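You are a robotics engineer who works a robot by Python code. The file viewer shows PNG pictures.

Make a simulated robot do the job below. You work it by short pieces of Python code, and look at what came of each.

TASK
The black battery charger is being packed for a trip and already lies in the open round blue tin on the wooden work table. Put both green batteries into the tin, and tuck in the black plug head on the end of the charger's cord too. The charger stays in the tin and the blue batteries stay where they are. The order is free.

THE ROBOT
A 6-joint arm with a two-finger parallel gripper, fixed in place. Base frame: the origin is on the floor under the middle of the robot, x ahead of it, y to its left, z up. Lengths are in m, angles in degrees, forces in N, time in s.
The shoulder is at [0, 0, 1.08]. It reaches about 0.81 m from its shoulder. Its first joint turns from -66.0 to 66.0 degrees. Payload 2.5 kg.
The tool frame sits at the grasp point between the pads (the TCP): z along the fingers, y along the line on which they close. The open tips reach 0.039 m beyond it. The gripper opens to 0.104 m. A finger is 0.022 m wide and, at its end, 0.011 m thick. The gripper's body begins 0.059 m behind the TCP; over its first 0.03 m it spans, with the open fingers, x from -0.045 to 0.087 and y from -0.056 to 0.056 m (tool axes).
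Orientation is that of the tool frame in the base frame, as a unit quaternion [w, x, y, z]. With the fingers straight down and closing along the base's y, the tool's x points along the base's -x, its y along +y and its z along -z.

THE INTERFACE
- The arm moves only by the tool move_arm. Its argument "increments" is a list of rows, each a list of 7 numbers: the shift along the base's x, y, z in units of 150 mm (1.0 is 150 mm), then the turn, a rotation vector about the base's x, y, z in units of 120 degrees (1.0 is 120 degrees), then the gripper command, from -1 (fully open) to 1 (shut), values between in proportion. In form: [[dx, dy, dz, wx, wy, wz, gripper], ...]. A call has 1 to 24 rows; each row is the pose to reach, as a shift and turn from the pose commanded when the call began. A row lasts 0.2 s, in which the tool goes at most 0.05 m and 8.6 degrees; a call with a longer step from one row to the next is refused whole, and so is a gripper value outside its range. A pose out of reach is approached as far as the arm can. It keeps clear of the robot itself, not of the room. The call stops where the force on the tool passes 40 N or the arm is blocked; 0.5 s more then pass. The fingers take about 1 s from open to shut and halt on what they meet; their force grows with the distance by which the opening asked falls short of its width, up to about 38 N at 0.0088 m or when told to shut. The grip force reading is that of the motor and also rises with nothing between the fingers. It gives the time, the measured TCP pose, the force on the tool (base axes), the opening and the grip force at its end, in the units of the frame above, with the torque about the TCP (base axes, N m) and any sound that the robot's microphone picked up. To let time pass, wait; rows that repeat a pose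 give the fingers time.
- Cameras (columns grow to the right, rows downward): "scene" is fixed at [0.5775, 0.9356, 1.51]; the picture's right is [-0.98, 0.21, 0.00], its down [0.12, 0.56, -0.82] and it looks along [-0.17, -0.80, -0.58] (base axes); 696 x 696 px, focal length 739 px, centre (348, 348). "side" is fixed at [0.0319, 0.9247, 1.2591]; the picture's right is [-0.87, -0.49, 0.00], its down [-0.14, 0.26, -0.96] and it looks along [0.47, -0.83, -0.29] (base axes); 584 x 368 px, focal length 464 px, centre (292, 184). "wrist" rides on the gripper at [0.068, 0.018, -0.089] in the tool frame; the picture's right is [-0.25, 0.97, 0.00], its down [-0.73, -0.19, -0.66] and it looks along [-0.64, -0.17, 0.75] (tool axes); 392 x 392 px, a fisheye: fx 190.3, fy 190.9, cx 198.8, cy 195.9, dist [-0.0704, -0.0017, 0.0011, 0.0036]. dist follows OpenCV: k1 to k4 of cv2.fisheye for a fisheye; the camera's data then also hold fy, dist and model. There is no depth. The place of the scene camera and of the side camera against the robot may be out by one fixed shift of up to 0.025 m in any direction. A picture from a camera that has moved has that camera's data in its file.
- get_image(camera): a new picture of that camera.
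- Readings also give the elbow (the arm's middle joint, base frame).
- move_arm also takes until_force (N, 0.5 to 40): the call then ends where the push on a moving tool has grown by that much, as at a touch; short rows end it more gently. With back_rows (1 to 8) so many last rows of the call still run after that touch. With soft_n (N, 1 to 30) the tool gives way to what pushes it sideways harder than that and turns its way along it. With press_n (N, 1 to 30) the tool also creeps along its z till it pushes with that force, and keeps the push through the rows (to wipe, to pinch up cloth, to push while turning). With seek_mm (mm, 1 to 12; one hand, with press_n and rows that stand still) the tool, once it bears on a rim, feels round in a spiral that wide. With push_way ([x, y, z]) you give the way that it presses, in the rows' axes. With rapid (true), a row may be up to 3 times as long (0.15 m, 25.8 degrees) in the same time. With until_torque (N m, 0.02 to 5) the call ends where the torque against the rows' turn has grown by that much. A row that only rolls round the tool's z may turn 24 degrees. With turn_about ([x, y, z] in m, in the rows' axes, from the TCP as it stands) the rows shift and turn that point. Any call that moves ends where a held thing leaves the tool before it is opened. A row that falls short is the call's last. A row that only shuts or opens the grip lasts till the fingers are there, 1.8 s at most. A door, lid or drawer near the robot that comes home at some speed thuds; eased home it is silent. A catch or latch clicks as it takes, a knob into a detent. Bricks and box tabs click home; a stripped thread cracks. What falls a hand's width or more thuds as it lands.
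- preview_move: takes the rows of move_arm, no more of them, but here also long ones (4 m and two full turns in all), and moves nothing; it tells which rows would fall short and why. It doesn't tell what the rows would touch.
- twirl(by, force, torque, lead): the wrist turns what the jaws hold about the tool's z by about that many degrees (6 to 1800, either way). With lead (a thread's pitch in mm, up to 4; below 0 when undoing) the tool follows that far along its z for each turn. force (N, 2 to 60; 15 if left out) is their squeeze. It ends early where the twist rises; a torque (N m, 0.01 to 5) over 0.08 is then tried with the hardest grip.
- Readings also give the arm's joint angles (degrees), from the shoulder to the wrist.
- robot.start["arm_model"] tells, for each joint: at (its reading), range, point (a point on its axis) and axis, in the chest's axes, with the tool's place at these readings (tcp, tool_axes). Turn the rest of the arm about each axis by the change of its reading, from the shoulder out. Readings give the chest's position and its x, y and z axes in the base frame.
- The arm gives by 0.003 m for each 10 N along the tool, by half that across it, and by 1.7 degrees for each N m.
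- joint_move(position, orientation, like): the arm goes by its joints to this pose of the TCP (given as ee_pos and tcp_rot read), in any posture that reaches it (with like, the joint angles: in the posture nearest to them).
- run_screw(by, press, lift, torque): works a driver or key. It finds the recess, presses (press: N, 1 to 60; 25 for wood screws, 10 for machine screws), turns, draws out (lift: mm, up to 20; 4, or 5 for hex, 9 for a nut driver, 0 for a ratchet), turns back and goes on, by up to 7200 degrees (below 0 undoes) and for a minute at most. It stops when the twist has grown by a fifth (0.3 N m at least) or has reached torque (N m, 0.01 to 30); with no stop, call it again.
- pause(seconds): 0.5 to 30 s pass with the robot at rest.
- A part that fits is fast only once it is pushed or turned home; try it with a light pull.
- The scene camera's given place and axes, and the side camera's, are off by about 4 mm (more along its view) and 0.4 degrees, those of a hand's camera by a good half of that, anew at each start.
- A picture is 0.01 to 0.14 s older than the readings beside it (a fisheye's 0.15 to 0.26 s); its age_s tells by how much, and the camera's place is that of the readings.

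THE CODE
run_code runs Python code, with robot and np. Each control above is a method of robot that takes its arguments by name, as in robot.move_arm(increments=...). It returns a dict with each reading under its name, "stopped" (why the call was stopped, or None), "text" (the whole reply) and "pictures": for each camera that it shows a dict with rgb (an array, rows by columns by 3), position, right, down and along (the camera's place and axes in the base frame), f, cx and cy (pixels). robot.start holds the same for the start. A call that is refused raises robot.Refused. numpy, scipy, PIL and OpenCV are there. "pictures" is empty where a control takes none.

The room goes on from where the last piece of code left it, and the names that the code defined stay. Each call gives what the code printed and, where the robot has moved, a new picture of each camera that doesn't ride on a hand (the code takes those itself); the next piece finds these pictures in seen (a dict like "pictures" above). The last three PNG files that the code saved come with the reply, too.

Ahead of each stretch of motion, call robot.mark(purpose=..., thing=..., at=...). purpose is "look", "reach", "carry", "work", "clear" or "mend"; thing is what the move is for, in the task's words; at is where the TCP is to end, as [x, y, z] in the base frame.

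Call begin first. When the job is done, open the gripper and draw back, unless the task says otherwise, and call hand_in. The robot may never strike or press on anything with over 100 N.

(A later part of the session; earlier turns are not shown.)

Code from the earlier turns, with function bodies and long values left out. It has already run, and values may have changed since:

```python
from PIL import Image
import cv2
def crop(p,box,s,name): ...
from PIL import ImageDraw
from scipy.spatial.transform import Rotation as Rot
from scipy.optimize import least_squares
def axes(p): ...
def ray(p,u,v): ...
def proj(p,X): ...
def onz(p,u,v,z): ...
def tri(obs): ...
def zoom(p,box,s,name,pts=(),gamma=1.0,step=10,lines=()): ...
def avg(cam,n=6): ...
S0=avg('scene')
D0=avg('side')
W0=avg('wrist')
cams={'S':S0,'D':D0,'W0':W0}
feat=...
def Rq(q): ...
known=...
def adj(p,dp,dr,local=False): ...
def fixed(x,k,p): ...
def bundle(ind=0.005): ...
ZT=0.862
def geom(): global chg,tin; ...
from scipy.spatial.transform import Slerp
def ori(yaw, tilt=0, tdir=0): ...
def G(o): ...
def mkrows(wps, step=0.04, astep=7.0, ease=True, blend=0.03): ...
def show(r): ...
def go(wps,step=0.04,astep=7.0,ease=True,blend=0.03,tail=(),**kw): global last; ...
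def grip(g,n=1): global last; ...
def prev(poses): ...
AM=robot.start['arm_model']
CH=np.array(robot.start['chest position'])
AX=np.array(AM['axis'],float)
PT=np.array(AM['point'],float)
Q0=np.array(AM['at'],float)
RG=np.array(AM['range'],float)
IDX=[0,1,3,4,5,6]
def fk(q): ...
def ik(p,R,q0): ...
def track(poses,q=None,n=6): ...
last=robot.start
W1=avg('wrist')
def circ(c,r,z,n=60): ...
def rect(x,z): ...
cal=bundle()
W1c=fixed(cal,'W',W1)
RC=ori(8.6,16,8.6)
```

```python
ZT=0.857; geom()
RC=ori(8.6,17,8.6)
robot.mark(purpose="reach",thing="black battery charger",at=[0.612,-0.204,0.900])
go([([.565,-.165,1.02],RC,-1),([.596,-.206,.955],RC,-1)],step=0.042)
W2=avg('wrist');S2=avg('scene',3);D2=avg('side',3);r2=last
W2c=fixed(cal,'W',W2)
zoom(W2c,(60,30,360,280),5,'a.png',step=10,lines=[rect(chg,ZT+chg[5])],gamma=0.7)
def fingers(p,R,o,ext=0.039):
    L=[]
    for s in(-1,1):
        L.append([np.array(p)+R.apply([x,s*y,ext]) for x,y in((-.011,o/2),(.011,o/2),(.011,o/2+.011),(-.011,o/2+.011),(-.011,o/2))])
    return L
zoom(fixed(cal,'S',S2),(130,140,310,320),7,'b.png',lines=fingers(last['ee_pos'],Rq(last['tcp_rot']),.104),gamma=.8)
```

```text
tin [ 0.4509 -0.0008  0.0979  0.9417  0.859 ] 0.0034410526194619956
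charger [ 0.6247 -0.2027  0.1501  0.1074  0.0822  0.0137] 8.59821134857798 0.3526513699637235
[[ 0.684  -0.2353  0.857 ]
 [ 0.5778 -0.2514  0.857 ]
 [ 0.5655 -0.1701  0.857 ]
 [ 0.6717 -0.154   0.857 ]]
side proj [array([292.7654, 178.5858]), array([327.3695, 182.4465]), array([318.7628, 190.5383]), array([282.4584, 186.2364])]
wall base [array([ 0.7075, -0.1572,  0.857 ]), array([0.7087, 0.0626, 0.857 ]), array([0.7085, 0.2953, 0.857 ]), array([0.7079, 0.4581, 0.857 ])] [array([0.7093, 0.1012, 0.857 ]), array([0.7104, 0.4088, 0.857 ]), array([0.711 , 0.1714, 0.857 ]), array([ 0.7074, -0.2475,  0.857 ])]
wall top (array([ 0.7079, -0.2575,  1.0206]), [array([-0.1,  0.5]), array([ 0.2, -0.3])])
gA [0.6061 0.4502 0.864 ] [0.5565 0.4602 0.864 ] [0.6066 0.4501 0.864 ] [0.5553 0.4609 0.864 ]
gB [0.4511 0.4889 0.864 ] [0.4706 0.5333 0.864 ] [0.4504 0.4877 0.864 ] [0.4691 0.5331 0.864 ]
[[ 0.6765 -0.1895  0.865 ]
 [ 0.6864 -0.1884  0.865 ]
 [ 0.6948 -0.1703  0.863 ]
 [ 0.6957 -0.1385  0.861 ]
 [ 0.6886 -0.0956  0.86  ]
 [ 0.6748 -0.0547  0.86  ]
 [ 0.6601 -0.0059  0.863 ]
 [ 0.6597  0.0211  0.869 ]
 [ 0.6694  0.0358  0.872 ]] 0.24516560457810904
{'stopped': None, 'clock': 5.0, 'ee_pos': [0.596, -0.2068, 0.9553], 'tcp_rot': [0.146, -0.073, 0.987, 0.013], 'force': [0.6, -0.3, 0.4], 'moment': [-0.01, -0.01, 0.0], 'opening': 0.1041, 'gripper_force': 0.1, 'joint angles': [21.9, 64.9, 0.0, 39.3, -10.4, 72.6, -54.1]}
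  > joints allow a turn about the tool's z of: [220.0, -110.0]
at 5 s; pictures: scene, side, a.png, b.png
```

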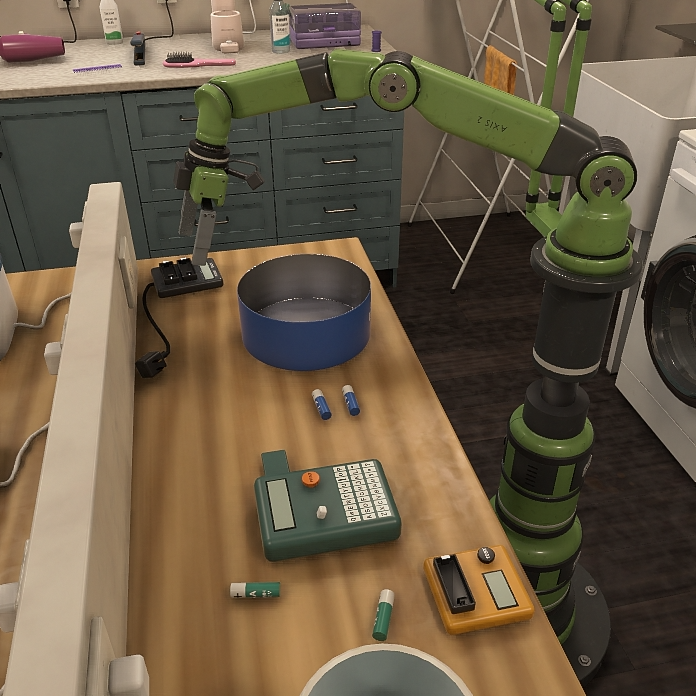

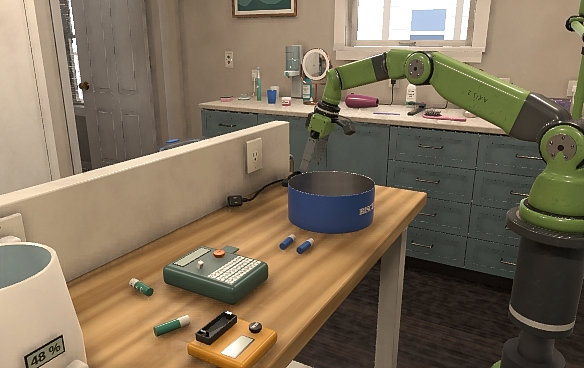

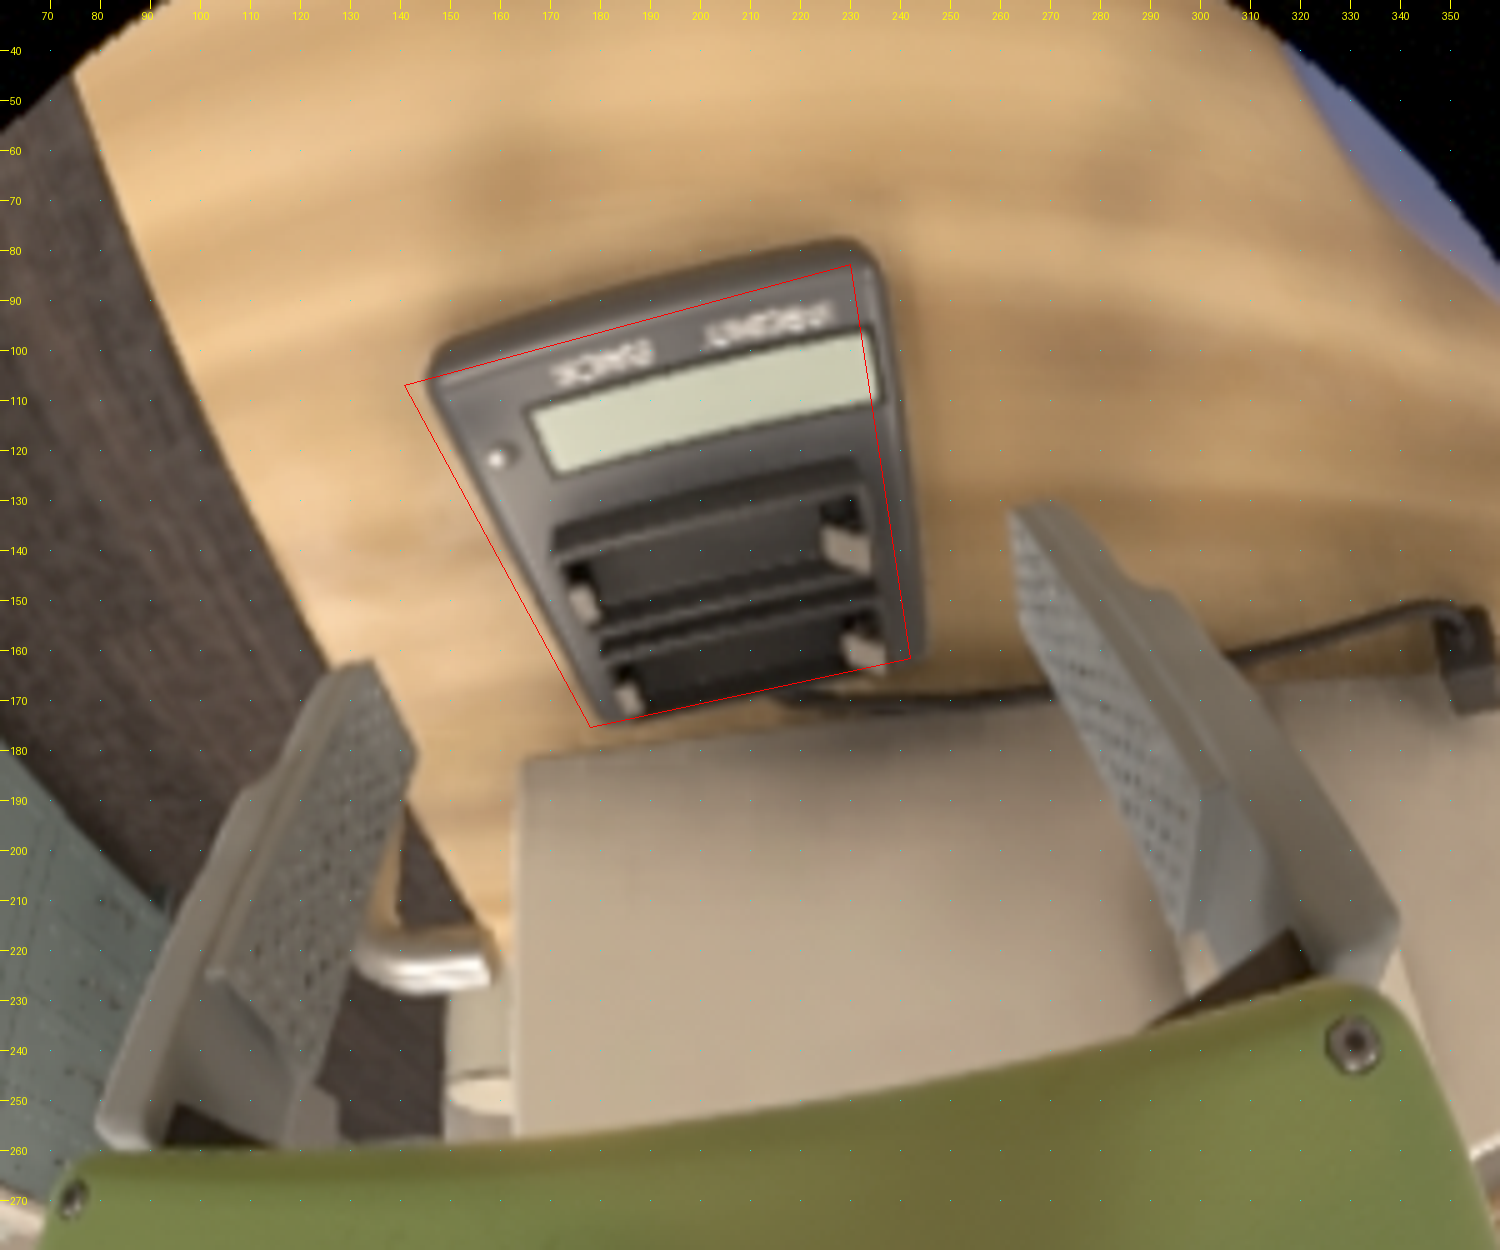

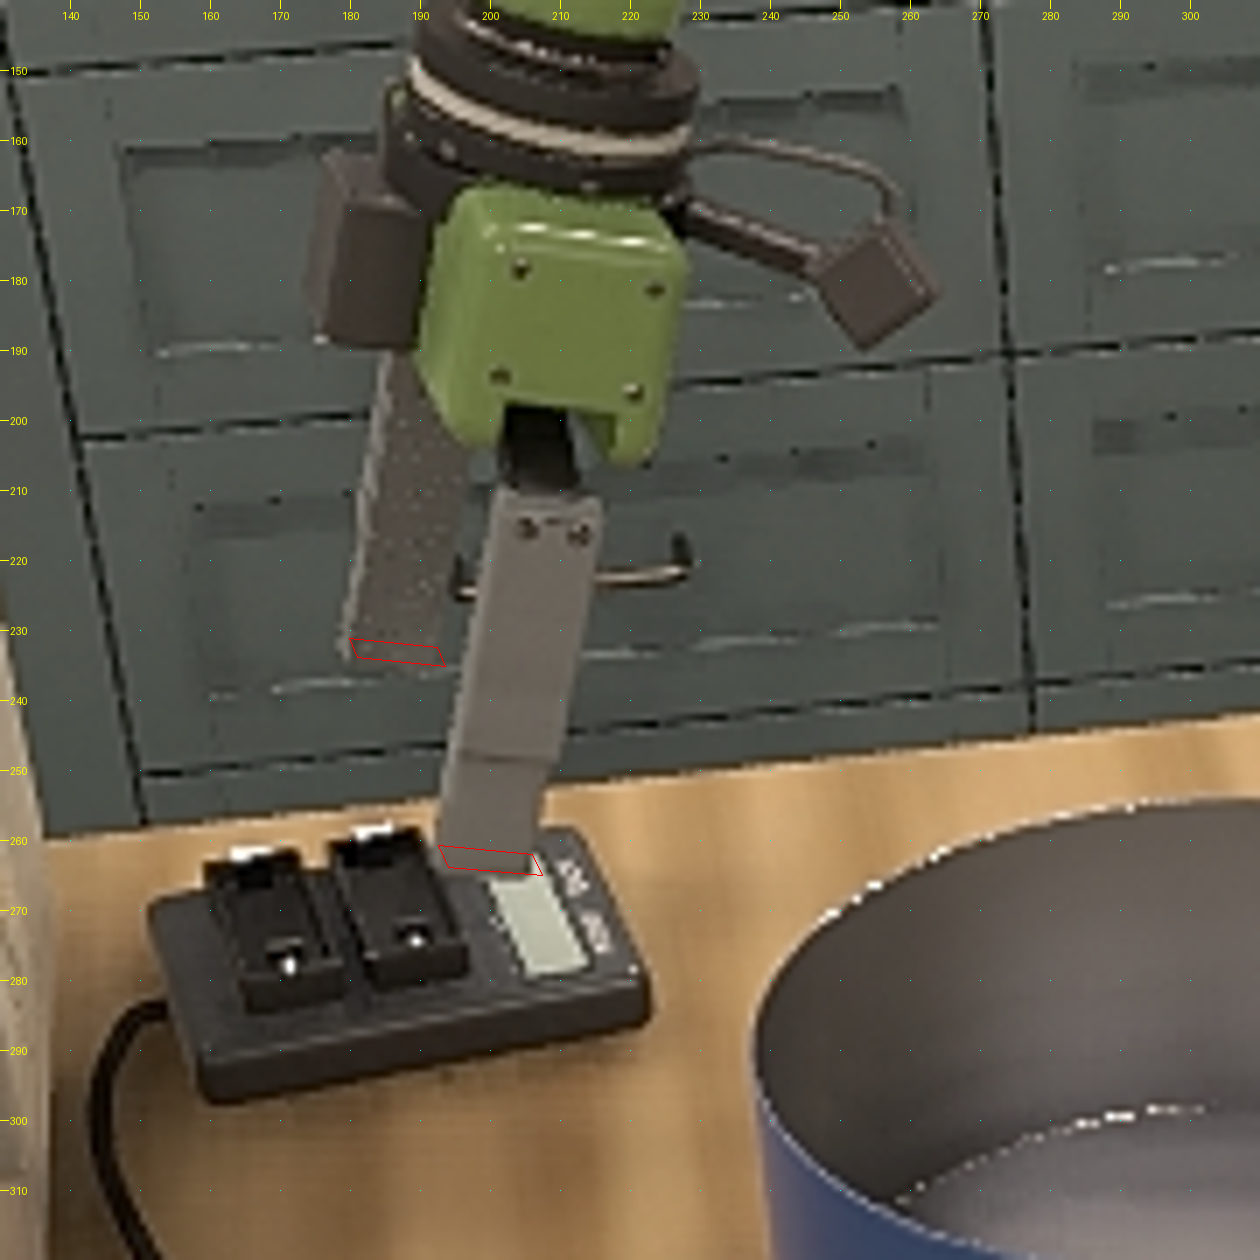

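```python
cams['W2']=W2
for i,(a,b) in enumerate(zip([(198.3,262.7),(206.7,261.7),(214,278.2),(205.3,279.5)],[(171.5,125),(166,112.3),(233,96.3),(235.3,109)])): feat['cd%d'%i]={'S':a,'W2':b}
feat['cd0']['W1']=(107,188);feat['cd1']['W1']=(103,184)
T2=np.array(r2['ee_pos']);R2=Rq(r2['tcp_rot'])
known+= [(T2+R2.apply([0,-.052,.039]),{'S':(186,234.7)}),(T2+R2.apply([0,.063,.039]),{'S':(199.8,264.7)})]
for t,uv in(((.011,-.052,.039),(134.5,162)),((-.011,-.052,.039),(143.7,180.5)),((.011,.052,.039),(261.7,131.7)),((-.011,.052,.039),(264,155.5))):
    print(proj(W2,T2+R2.apply(t))-uv,proj(W2c,T2+R2.apply(t))-uv)
    known.append((T2+R2.apply(t),{'W2':uv}))
cal=bundle()
S=fixed(cal,'S',S0);D=fixed(cal,'D',D0);Wc=fixed(cal,'W',W0);W1c=fixed(cal,'W',W1);W2c=fixed(cal,'W',W2)
def ortho(p,c,half,z,name,n=900,gamma=.7,lines=()):
    # top view, x up, y left
    g=np.linspace(half,-half,n);X,Y=np.meshgrid(c[0]+g,c[1]+g,indexing='ij')
    Pn=np.stack([X,Y,np.full_like(X,z)],-1)-p['position'];C=Pn@axes(p).T
    if p.get('model')=='fisheye':
        r=np.hypot(C[...,0],C[...,1]);t=np.arctan2(r,C[...,2]);k=p['dist'];td=t*(1+k[0]*t**2+k[1]*t**4+k[2]*t**6+k[3]*t**8)
        u=p['cx']+p['f']*td*C[...,0]/r;v=p['cy']+p['fy']*td*C[...,1]/r
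    else: u=p['cx']+p['f']*C[...,0]/C[...,2];v=p['cy']+p['f']*C[...,1]/C[...,2]
    a=cv2.remap(p['rgb'],(u-.5).astype(np.float32),(v-.5).astype(np.float32),cv2.INTER_CUBIC)
    im=Image.fromarray((255*(a/255.)**gamma).astype(np.uint8));d=ImageDraw.Draw(im)
    px=lambda x,y:((c[1]+half-y)/2/half*n,(c[0]+half-x)/2/half*n)
    st=0.01 if half<.11 else .02
    xs=np.arange(np.ceil((c[0]-half)/st),(c[0]+half)/st)*st;ys=np.arange(np.ceil((c[1]-half)/st),(c[1]+half)/st)*st
    for x in xs:
        d.text((2,px(x,0)[1]-5),'%.2f'%x,fill=(255,255,0))
        for y in ys: u,v=px(x,y);d.rectangle([u-1,v-1,u,v],fill=(0,255,255))
    for y in ys: d.text((px(0,y)[0]-12,2),'%.2f'%y,fill=(255,255,0))
    for L in lines: d.line([px(X[0],X[1]) for X in L],fill=(255,0,0))
    im.save(name)
ortho(W2c,(.625,-.2),.09,.871,'a.png')
```

```text
[-0.5419 -2.6694] [ 0.5694 -0.5757]
[ 0.7128 -0.3119] [1.5299 1.1641]
[ 1.6029 -2.5114] [-0.7337  0.497 ]
[ 1.7181 -1.4481] [-0.6024  0.829 ]
rms 0.4632758046516733 max 1.7707848462884628
[[ 0.0064 -0.0024 -0.01  ]
 [ 0.003  -0.0006 -0.0003]
 [ 0.006  -0.0012 -0.0055]
 [-0.0023  0.0003 -0.0008]
 [ 0.0002 -0.0038  0.0033]
 [ 0.0009 -0.0004 -0.0035]
 [-0.0028  0.0013 -0.0001]]
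orange [0.5035 0.3453 0.8984] [0.0011 0.0012 0.0013]
white [0.5003 0.3983 0.9037] [0.0011 0.0012 0.0014]
test [0.3426 0.4755 0.8824] [0.001  0.0012 0.0015]
tdisp [0.3428 0.5153 0.8754] [0.0011 0.0013 0.0016]
ldisp [0.5418 0.3705 0.8915] [0.0012 0.0013 0.0014]
corner [ 0.3017 -0.2971  0.8575] [0.0012 0.0034 0.0024]
b1 [0.4594 0.2054 0.8641] [0.0009 0.0011 0.0013]
b2 [0.4211 0.2055 0.8643] [0.0009 0.0011 0.0012]
gA [0.5567 0.4589 0.8633] [0.0014 0.0014 0.0018]
gB [0.4708 0.5317 0.8629] [0.0013 0.0014 0.0017]
t1 [0.5512 0.2611 0.8677] [0.0011 0.0012 0.0014]
t2 [0.522  0.2608 0.867 ] [0.001  0.0012 0.0013]
plug [0.6835 0.0541 0.8739] [0.0012 0.0015 0.0015]
gnd [ 0.6987 -0.0624  0.9521] [0.0028 0.0021 0.0021]
cd0 [ 0.6014 -0.2264  0.8772] [0.0011 0.0008 0.0014]
cd1 [ 0.5866 -0.2288  0.8764] [0.001  0.0008 0.0015]
cd2 [ 0.578  -0.1688  0.8757] [0.0009 0.0007 0.0013]
cd3 [ 0.5921 -0.1667  0.8759] [0.0009 0.0007 0.0013]
at 5 s; pictures: a.png
```

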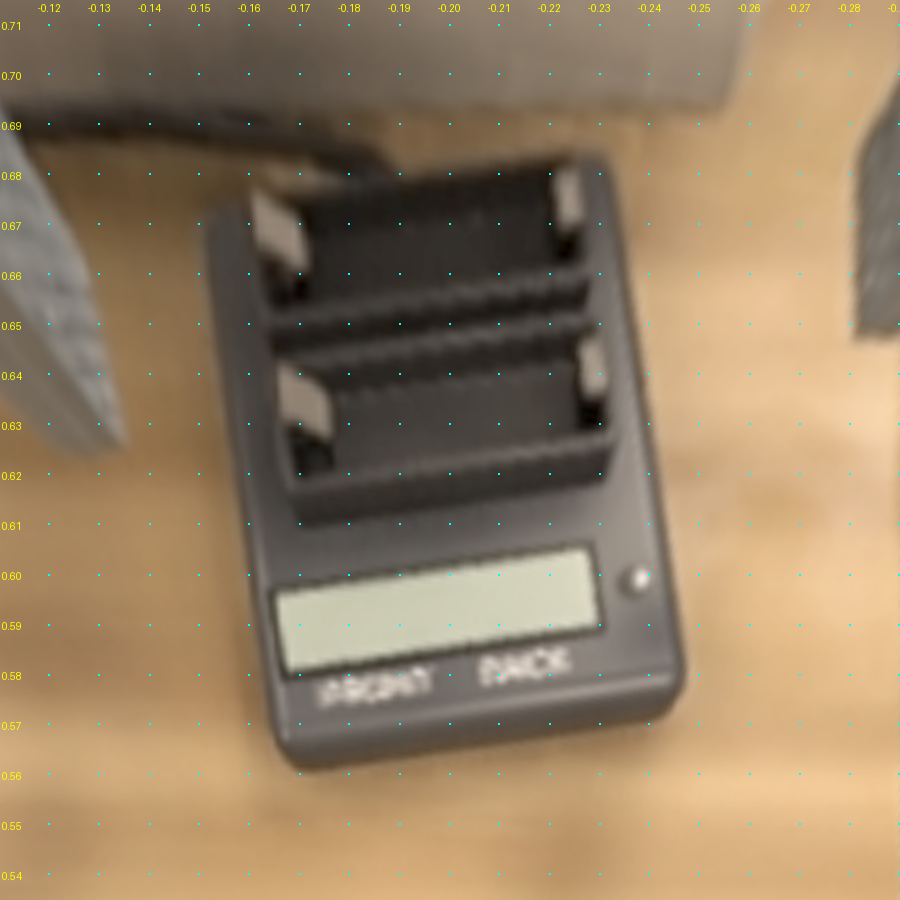

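```python
robot.mark(purpose="reach",thing="black battery charger",at=[0.614,-0.200,0.901])
go([([.607,-.2008,.925],RC,-1),([.614,-.1997,.9012],RC,-1)],step=0.016,blend=0.01)
if abs(last['force'][2])<4 and not last['stopped']:
    grip(G(0.068))
W3=fixed(cal,'W',avg('wrist',3));S3=fixed(cal,'S',avg('scene',3));r3=last
zoom(W3,(60,30,360,280),4,'a.png',step=20,gamma=0.7,lines=fingers(last['ee_pos'],Rq(last['tcp_rot']),last['opening']))
zoom(S3,(130,170,280,320),7,'b.png',lines=fingers(last['ee_pos'],Rq(last['tcp_rot']),last['opening']),gamma=.8)
```

```text
{'stopped': None, 'clock': 6.4, 'ee_pos': [0.6151, -0.2003, 0.902], 'tcp_rot': [0.146, -0.074, 0.986, 0.013], 'force': [-0.4, -0.1, -0.2], 'moment': [0.04, -0.02, 0.02], 'opening': 0.1041, 'gripper_force': 0.0, 'joint angles': [20.7, 74.1, 0.0, 30.6, -10.4, 71.6, -52.6]}
  > joints allow a turn about the tool's z of: [220.0, -120.0]
{'stopped': None, 'clock': 7.4, 'ee_pos': [0.6152, -0.2002, 0.9017], 'tcp_rot': [0.147, -0.074, 0.986, 0.012], 'force': [-1.1, -0.1, -0.4], 'moment': [-0.06, 0.0, 0.04], 'opening': 0.0849, 'gripper_force': 37.8, 'joint angles': [20.6, 74.0, 0.0, 30.9, -10.4, 71.3, -52.5]}
  > mean force: [-0.33, 0.09, 0.1]
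  > joints allow a turn about the tool's z of: [220.0, -120.0]
at 7 s; pictures: scene, side, a.png, b.png
```

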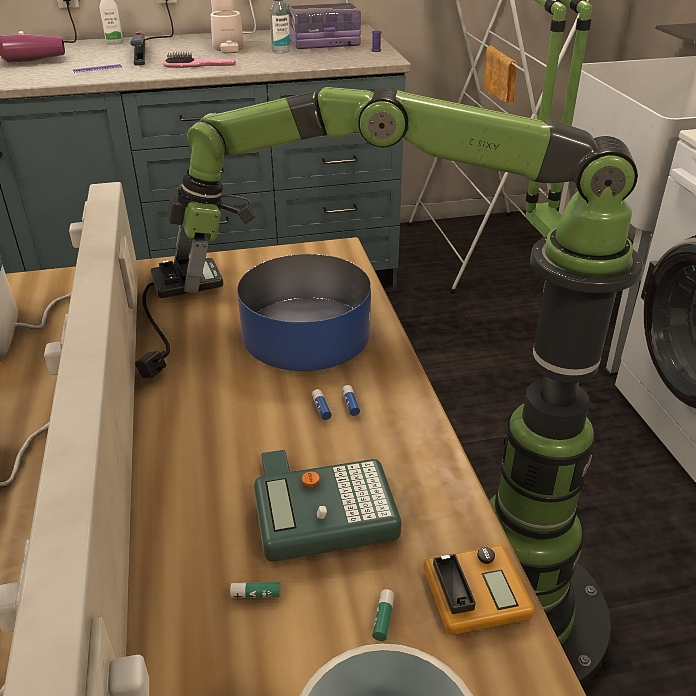

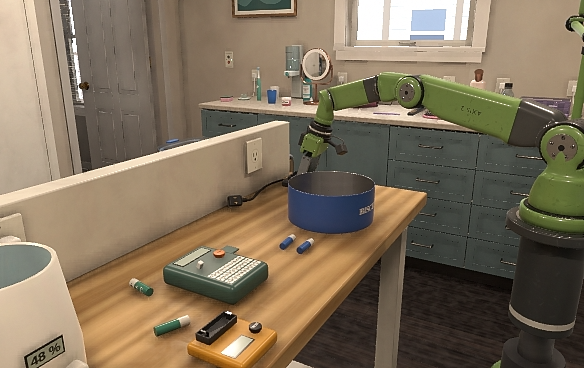

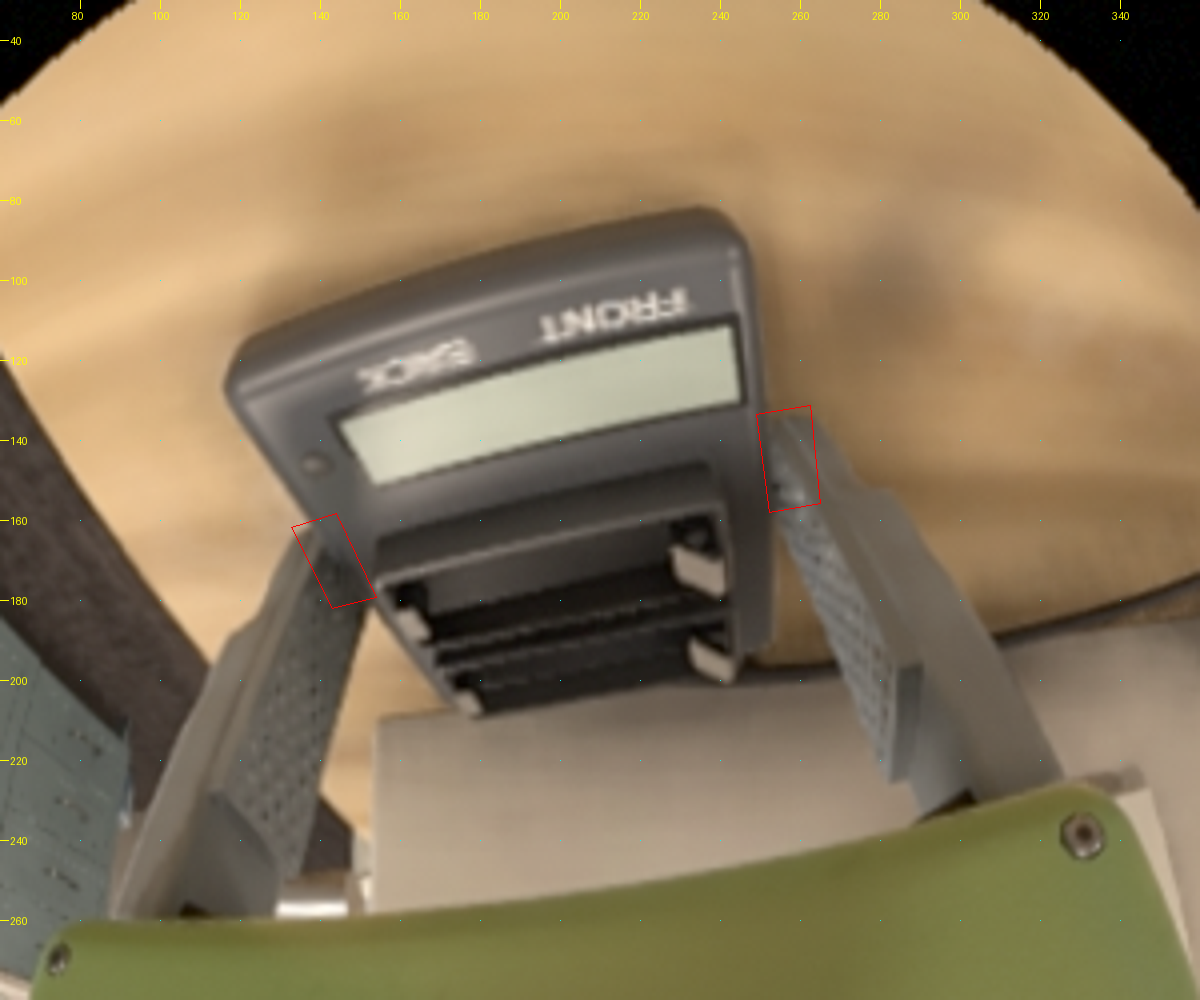

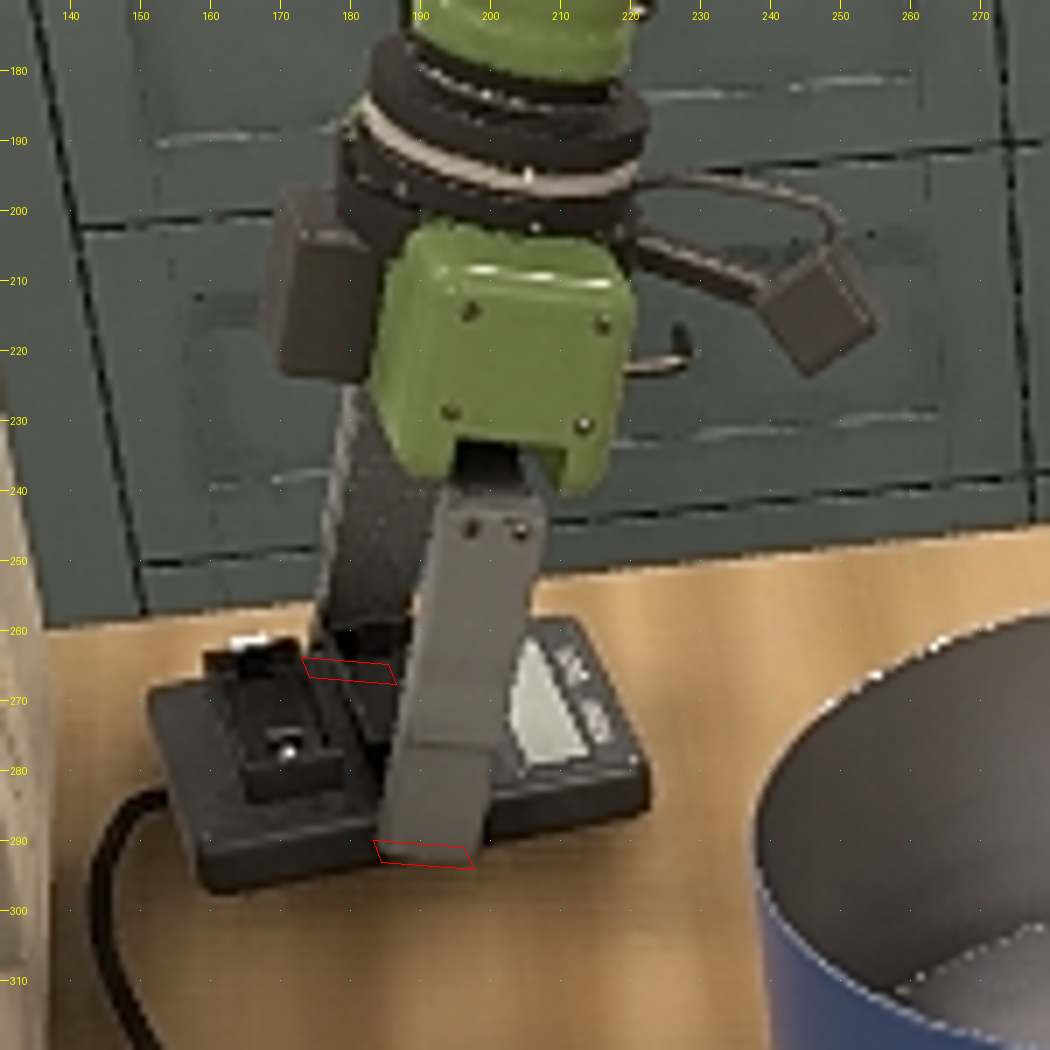

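```python
path=[([.598,-.192,1.012],RC),([.535,-.07,1.02],RC),([.4245,-.009,1.012],RC)]
print([(q.round(0).tolist(),round(e,4)) for q,e in track(path+[([.4245,-.009,.903],RC)])])
robot.mark(purpose="carry",thing="black battery charger",at=[0.4245,-0.009,0.904])
go([(p,R,None) for p,R in path],step=0.028,blend=0.04)
def look(box=(0,0,392,300),sbox=(120,160,400,420),dbox=(200,80,420,260),g=.75):
    global Wn,Sn,Dn
    Wn=fixed(cal,'W',avg('wrist',4));Sn=fixed(cal,'S',avg('scene',3));Dn=fixed(cal,'D',avg('side',3))
    zoom(Wn,box,max(2,1200//(box[2]-box[0])),'a.png',step=20,gamma=g)
    zoom(Sn,sbox,max(2,1150//(sbox[2]-sbox[0])),'b.png',step=20,gamma=g)
    zoom(Dn,dbox,max(2,1150//(dbox[2]-dbox[0])),'c.png',step=20,gamma=g)
look()
```

```text
[([21.0, 61.0, 0.0, 35.0, -15.0, 81.0, -55.0], np.float64(0.0)), ([10.0, 39.0, 0.0, 78.0, -7.0, 54.0, -37.0], np.float64(0.0)), ([3.0, 22.0, 0.0, 111.0, -2.0, 35.0, -26.0], np.float64(0.0)), ([3.0, 36.0, 0.0, 117.0, 15.0, 13.0, -32.0], np.float64(0.0))]
{'stopped': None, 'clock': 10.9, 'ee_pos': [0.425, -0.0088, 1.0134], 'tcp_rot': [0.146, -0.073, 0.987, 0.012], 'force': [0.1, 0.3, -1.6], 'moment': [-0.01, 0.07, -0.01], 'opening': 0.0849, 'gripper_force': 37.4, 'joint angles': [2.8, 22.1, 0.0, 110.7, -2.6, 35.8, -25.6]}
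  > joints allow a turn about the tool's z of: [200.0, -140.0]
at 11 s; pictures: scene, side, a.png, b.png, c.png
```

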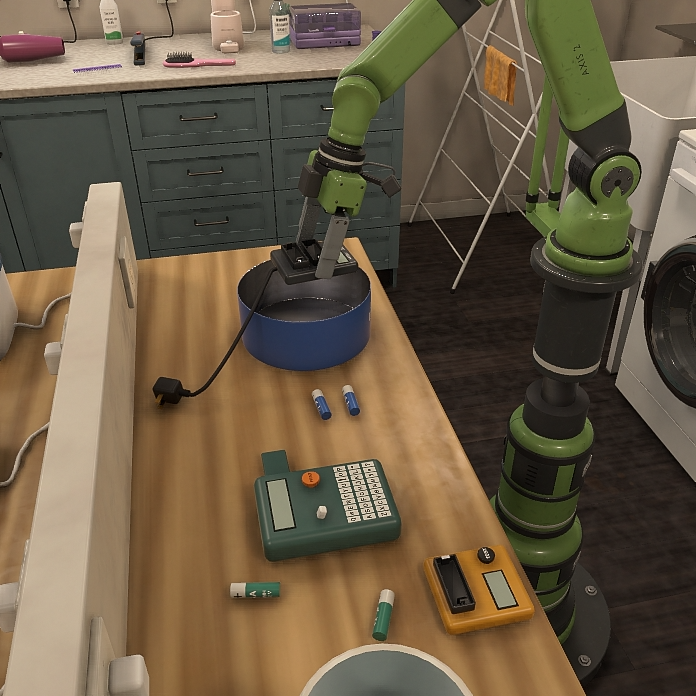

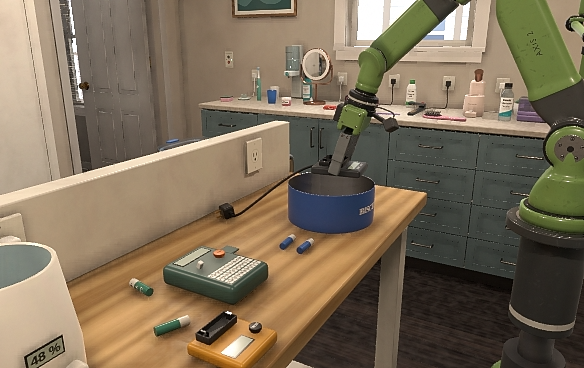

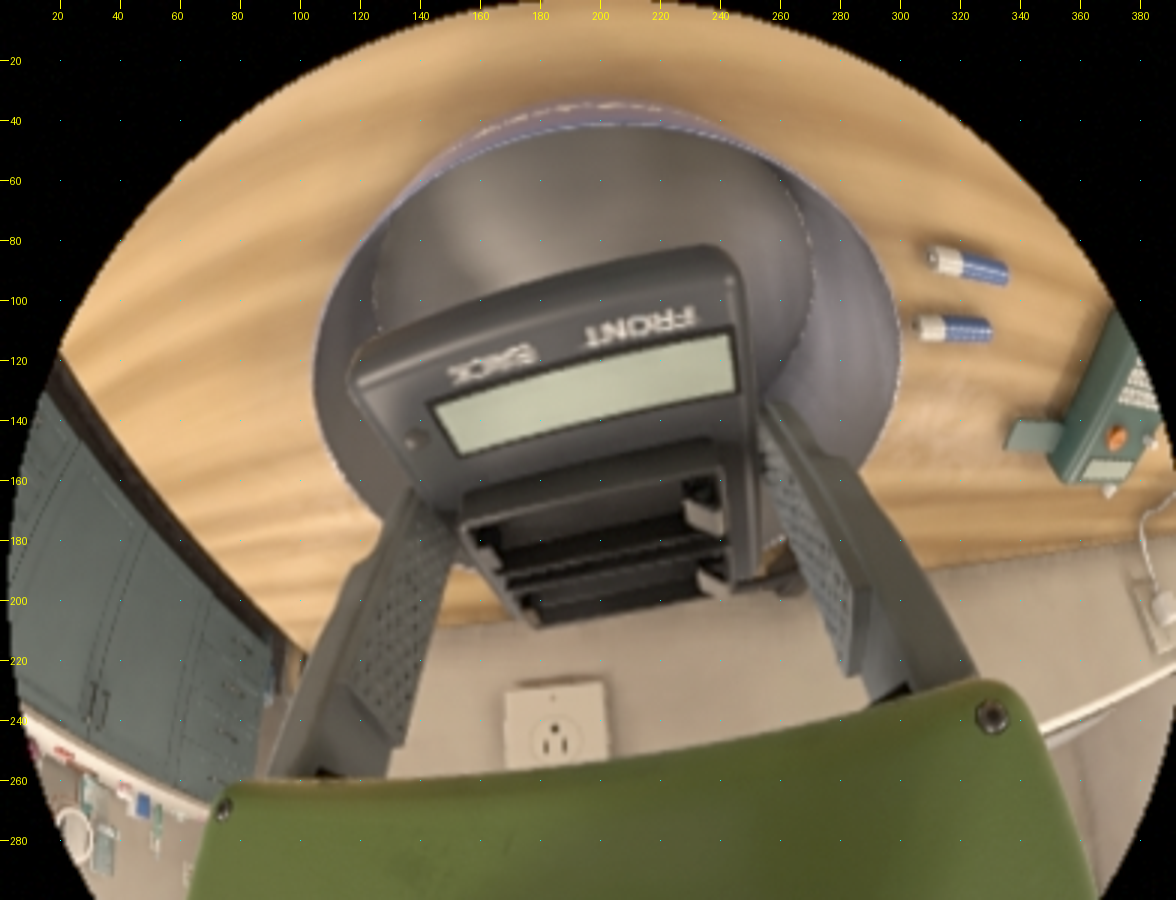

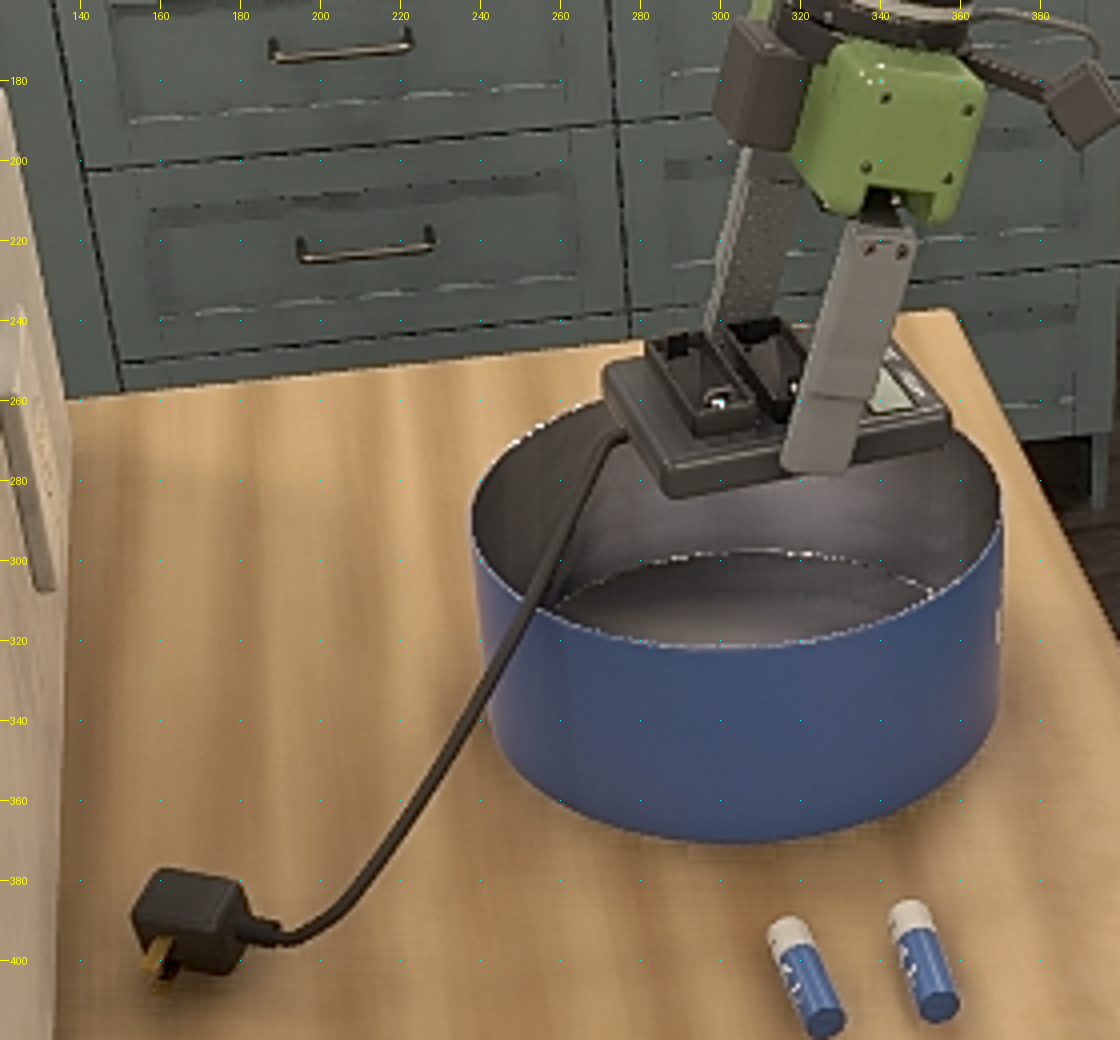

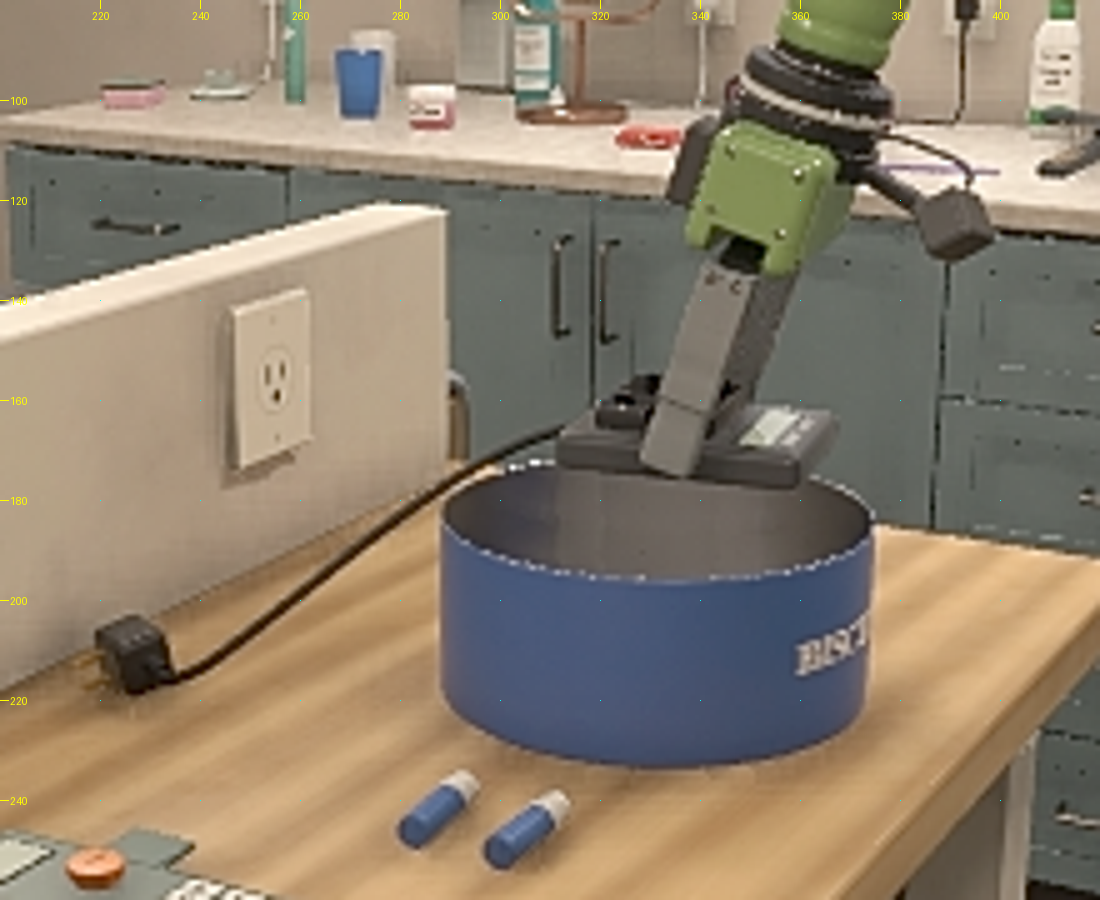

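```python
rimW=[(205,41.5),(140,61),(113,92),(104.3,127),(110,154),(268,58),(294,92),(300,118),(293,146),(259,180.5),(154,189)]
s=least_squares(lambda x:[np.linalg.norm(onz(Wn,*uv,.942)[:2]-x[:2])-x[2] for uv in rimW],[.45,0,.1]);print(s.x,np.abs(s.fun).max())
assert np.linalg.norm(s.x[:2]-[.451,-.001])<.006
robot.mark(purpose="carry",thing="black battery charger",at=[0.4245,-0.008,0.903])
go([([.4245,-.008,.914],RC,None)],step=0.02)
if not last['stopped'] and np.linalg.norm(last['force'])<5:
    go([([.4245,-.008,.900],RC,None)],step=0.0025,ease=False,until_force=3)
look()
```

```text
[0.4495 0.0011 0.098 ] 0.0012159107480665399
{'stopped': None, 'clock': 12.4, 'ee_pos': [0.4247, -0.0081, 0.914], 'tcp_rot': [0.147, -0.073, 0.986, 0.013], 'force': [1.1, -0.2, -1.2], 'moment': [0.08, -0.03, -0.01], 'opening': 0.0849, 'gripper_force': 37.8, 'joint angles': [2.7, 34.6, 0.0, 116.2, 12.0, 15.0, -29.8]}
  > joints allow a turn about the tool's z of: [200.0, -140.0]
{'stopped': "stopped in row 6: the force on the tool changed by as much as was asked; the commanded pose now lies on the row's line, as far along as the tool got", 'clock': 14.0, 'ee_pos': [0.4242, -0.0085, 0.906], 'tcp_rot': [0.147, -0.073, 0.986, 0.012], 'force': [-0.5, 0.9, 0.0], 'moment': [0.01, -0.04, 0.0], 'opening': 0.0849, 'gripper_force': 37.5, 'joint angles': [2.8, 35.8, 0.0, 116.4, 13.4, 13.6, -30.6]}
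  > joints allow a turn about the tool's z of: [200.0, -140.0]
  > stopped in row 6: the force on the tool changed by as much as was asked; the commanded pose now lies on the row's line, as far along as the tool got
at 14 s; pictures: scene, side, a.png, b.png, c.png
```

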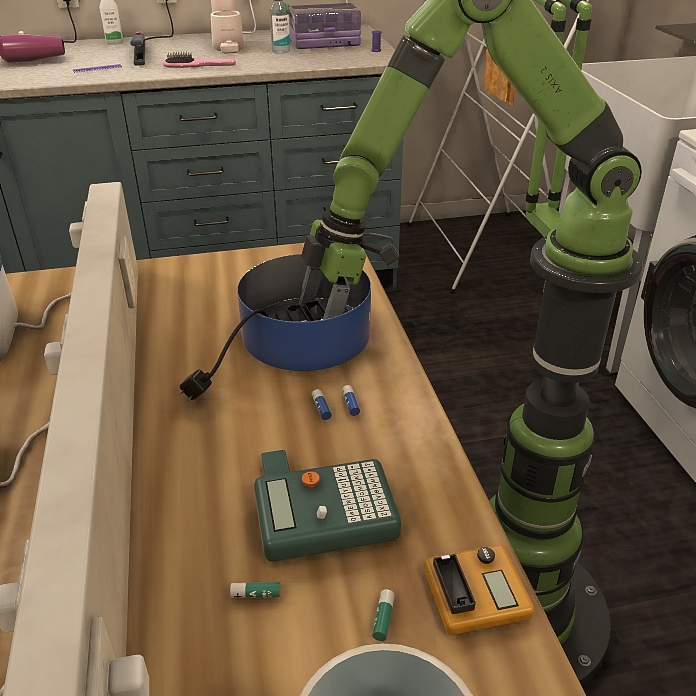

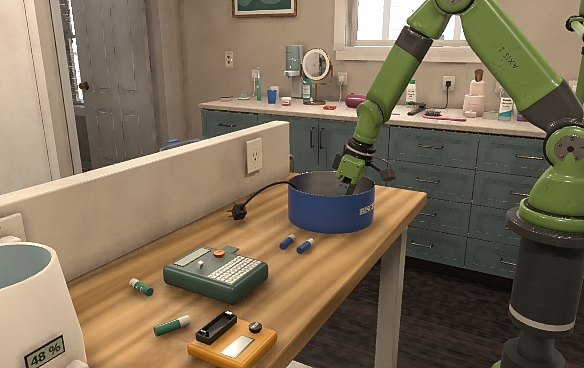

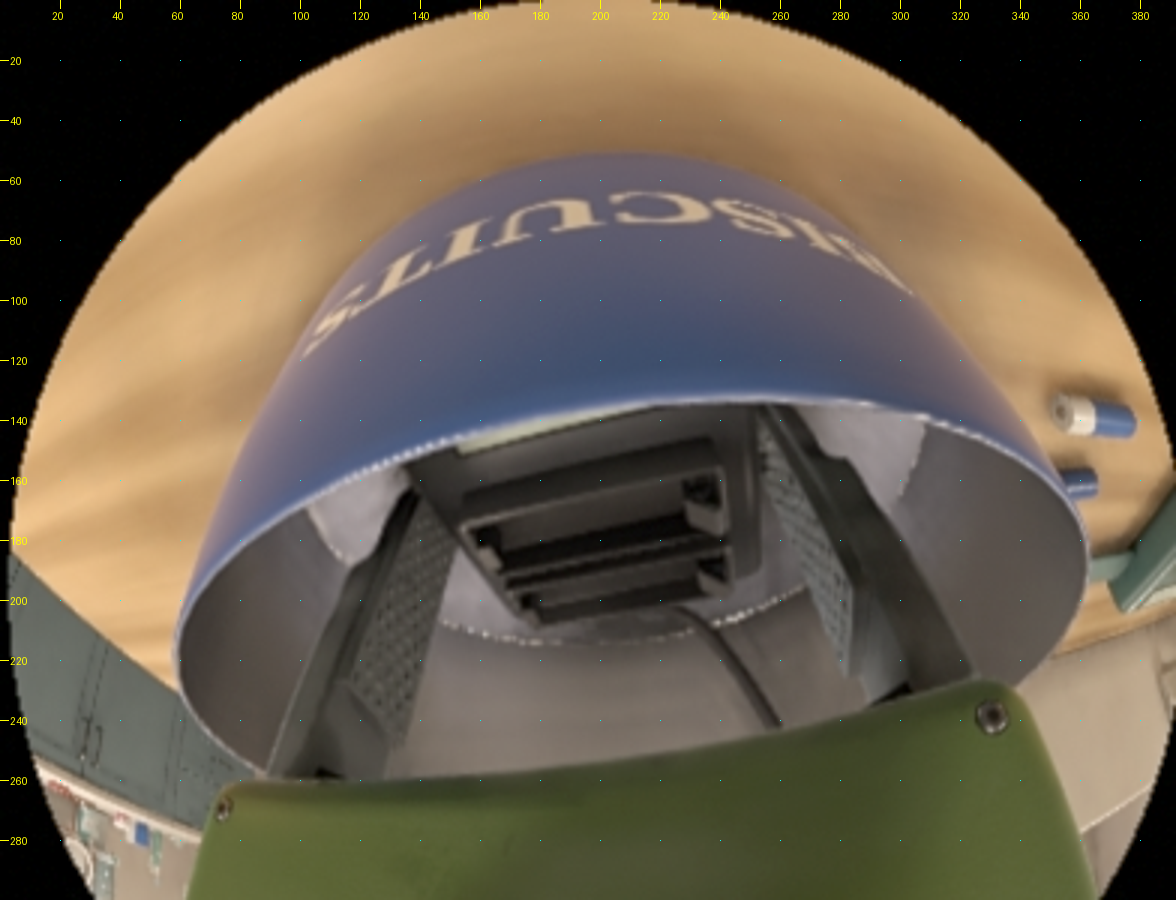

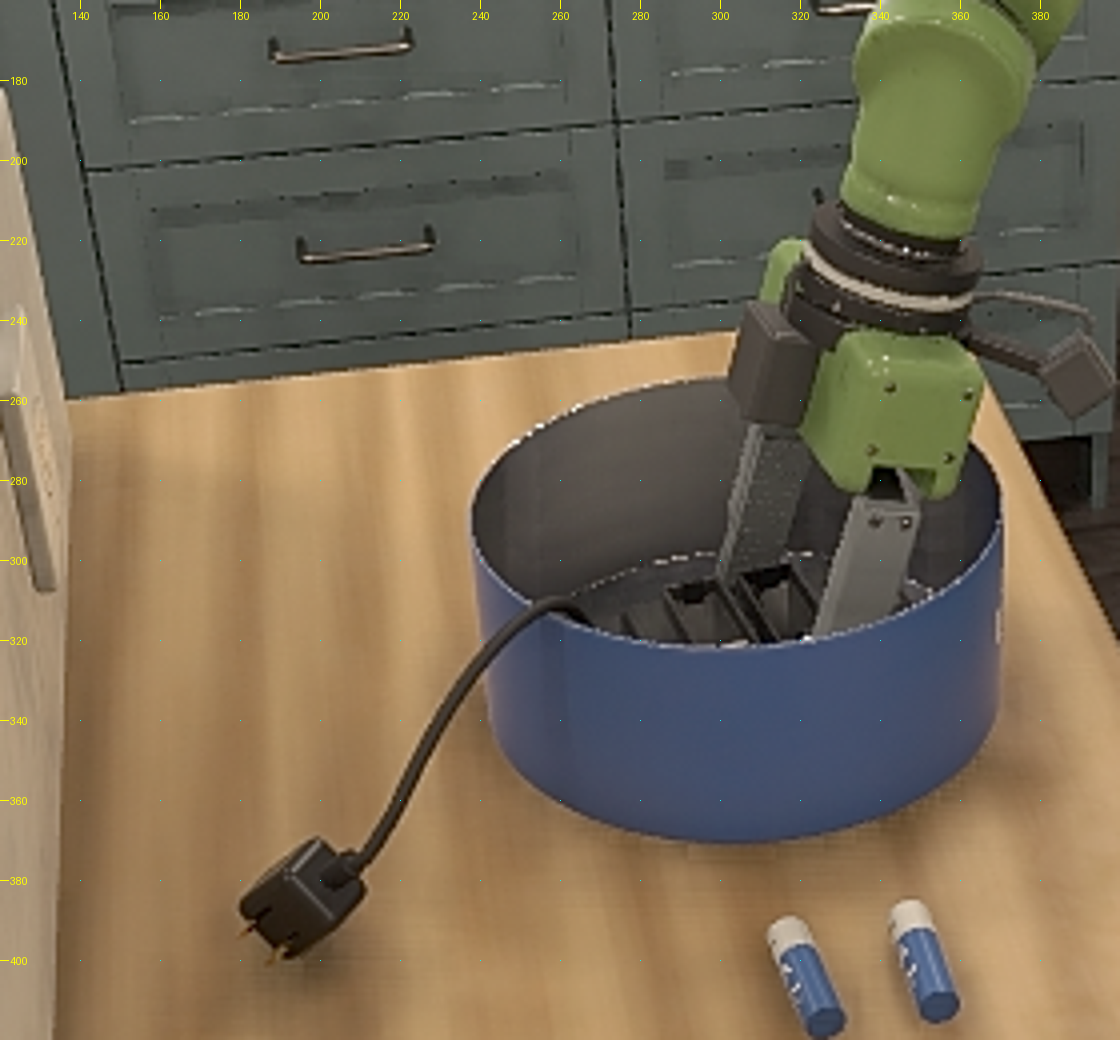

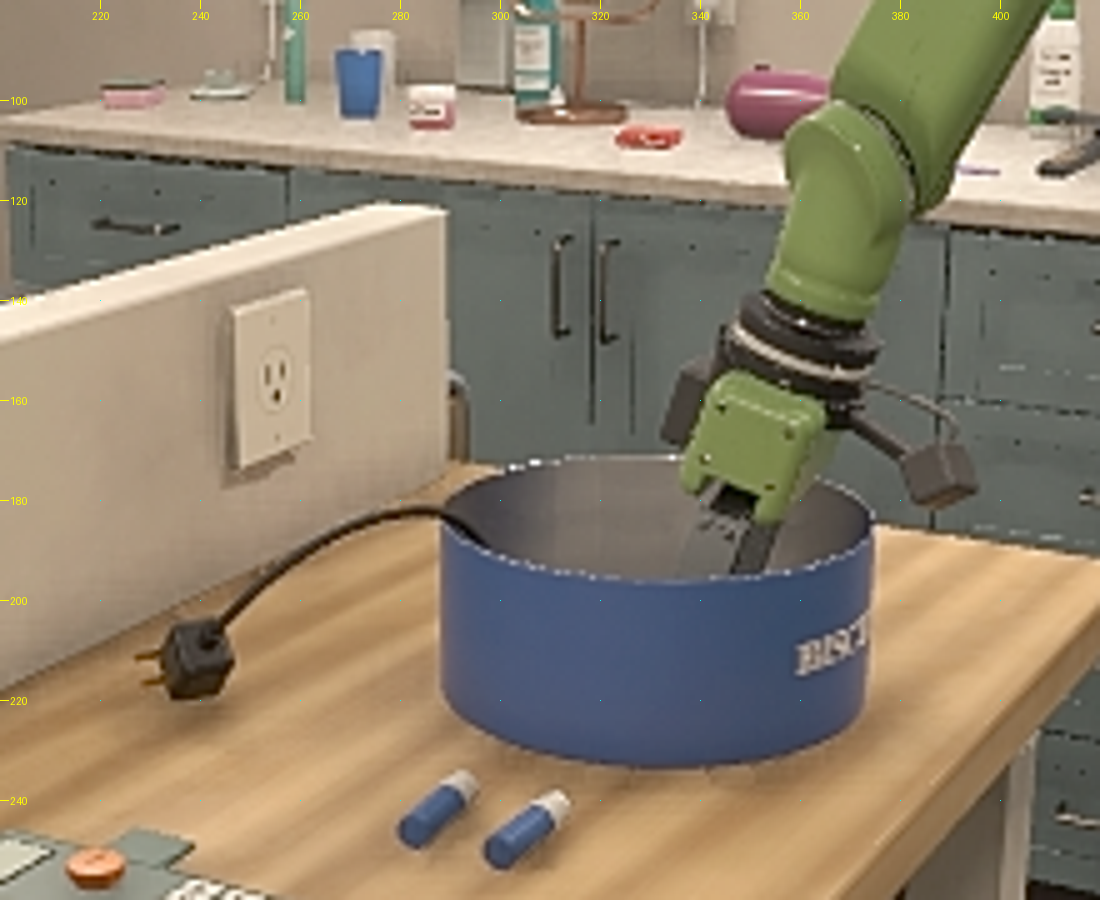

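```python
RB=ori(67,27,67); HB=np.array([.449,.481,.945])
pathB=[([.4245,-.008,1.015],RC),([.437,.40,1.015],RB),(HB,RB),([.4561,.4985,.8977],RB)]
print([(q.round(0).tolist(),round(e,4)) for q,e in track(pathB)])
prev(pathB)
robot.mark(purpose="clear",thing="black battery charger",at=[0.4245,-0.008,0.995])
grip(G(0.097))
go([([.4245,-.008,.995],RC,None)],step=0.035)
look()
W4=Wn
ortho(Wn,(.45,0),.105,.879,'b.png',lines=[circ((.45,.001),.097,0)])
```

```text
[([3.0, 22.0, 0.0, 111.0, -3.0, 36.0, -26.0], np.float64(0.0)), ([-38.0, 45.0, 0.0, 71.0, 7.0, 48.0, -54.0], np.float64(0.0)), ([-44.0, 64.0, 0.0, 47.0, 1.0, 52.0, -45.0], np.float64(0.0)), ([-44.0, 73.0, 0.0, 37.0, -0.0, 53.0, -44.0], np.float64(0.0))]
every row is in reach
{'stopped': None, 'clock': 14.8, 'ee_pos': [0.4242, -0.0085, 0.9059], 'tcp_rot': [0.147, -0.073, 0.986, 0.012], 'force': [0.4, 0.3, 1.2], 'moment': [-0.02, -0.02, -0.06], 'opening': 0.0972, 'gripper_force': 0.0, 'joint angles': [2.8, 35.8, 0.0, 116.4, 13.4, 13.6, -30.6]}
  > mean force: [0.07, 0.29, 0.41]
  > joints allow a turn about the tool's z of: [200.0, -140.0]
{'stopped': None, 'clock': 16.1, 'ee_pos': [0.4246, -0.0083, 0.9956], 'tcp_rot': [0.147, -0.073, 0.986, 0.012], 'force': [0.7, -0.2, -0.3], 'moment': [0.04, 0.0, -0.02], 'opening': 0.0972, 'gripper_force': 0.0, 'joint angles': [2.8, 23.9, 0.0, 112.3, -0.8, 31.8, -25.4]}
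  > joints allow a turn about the tool's z of: [200.0, -140.0]
at 16 s; pictures: scene, side, a.png, c.png, b.png
```

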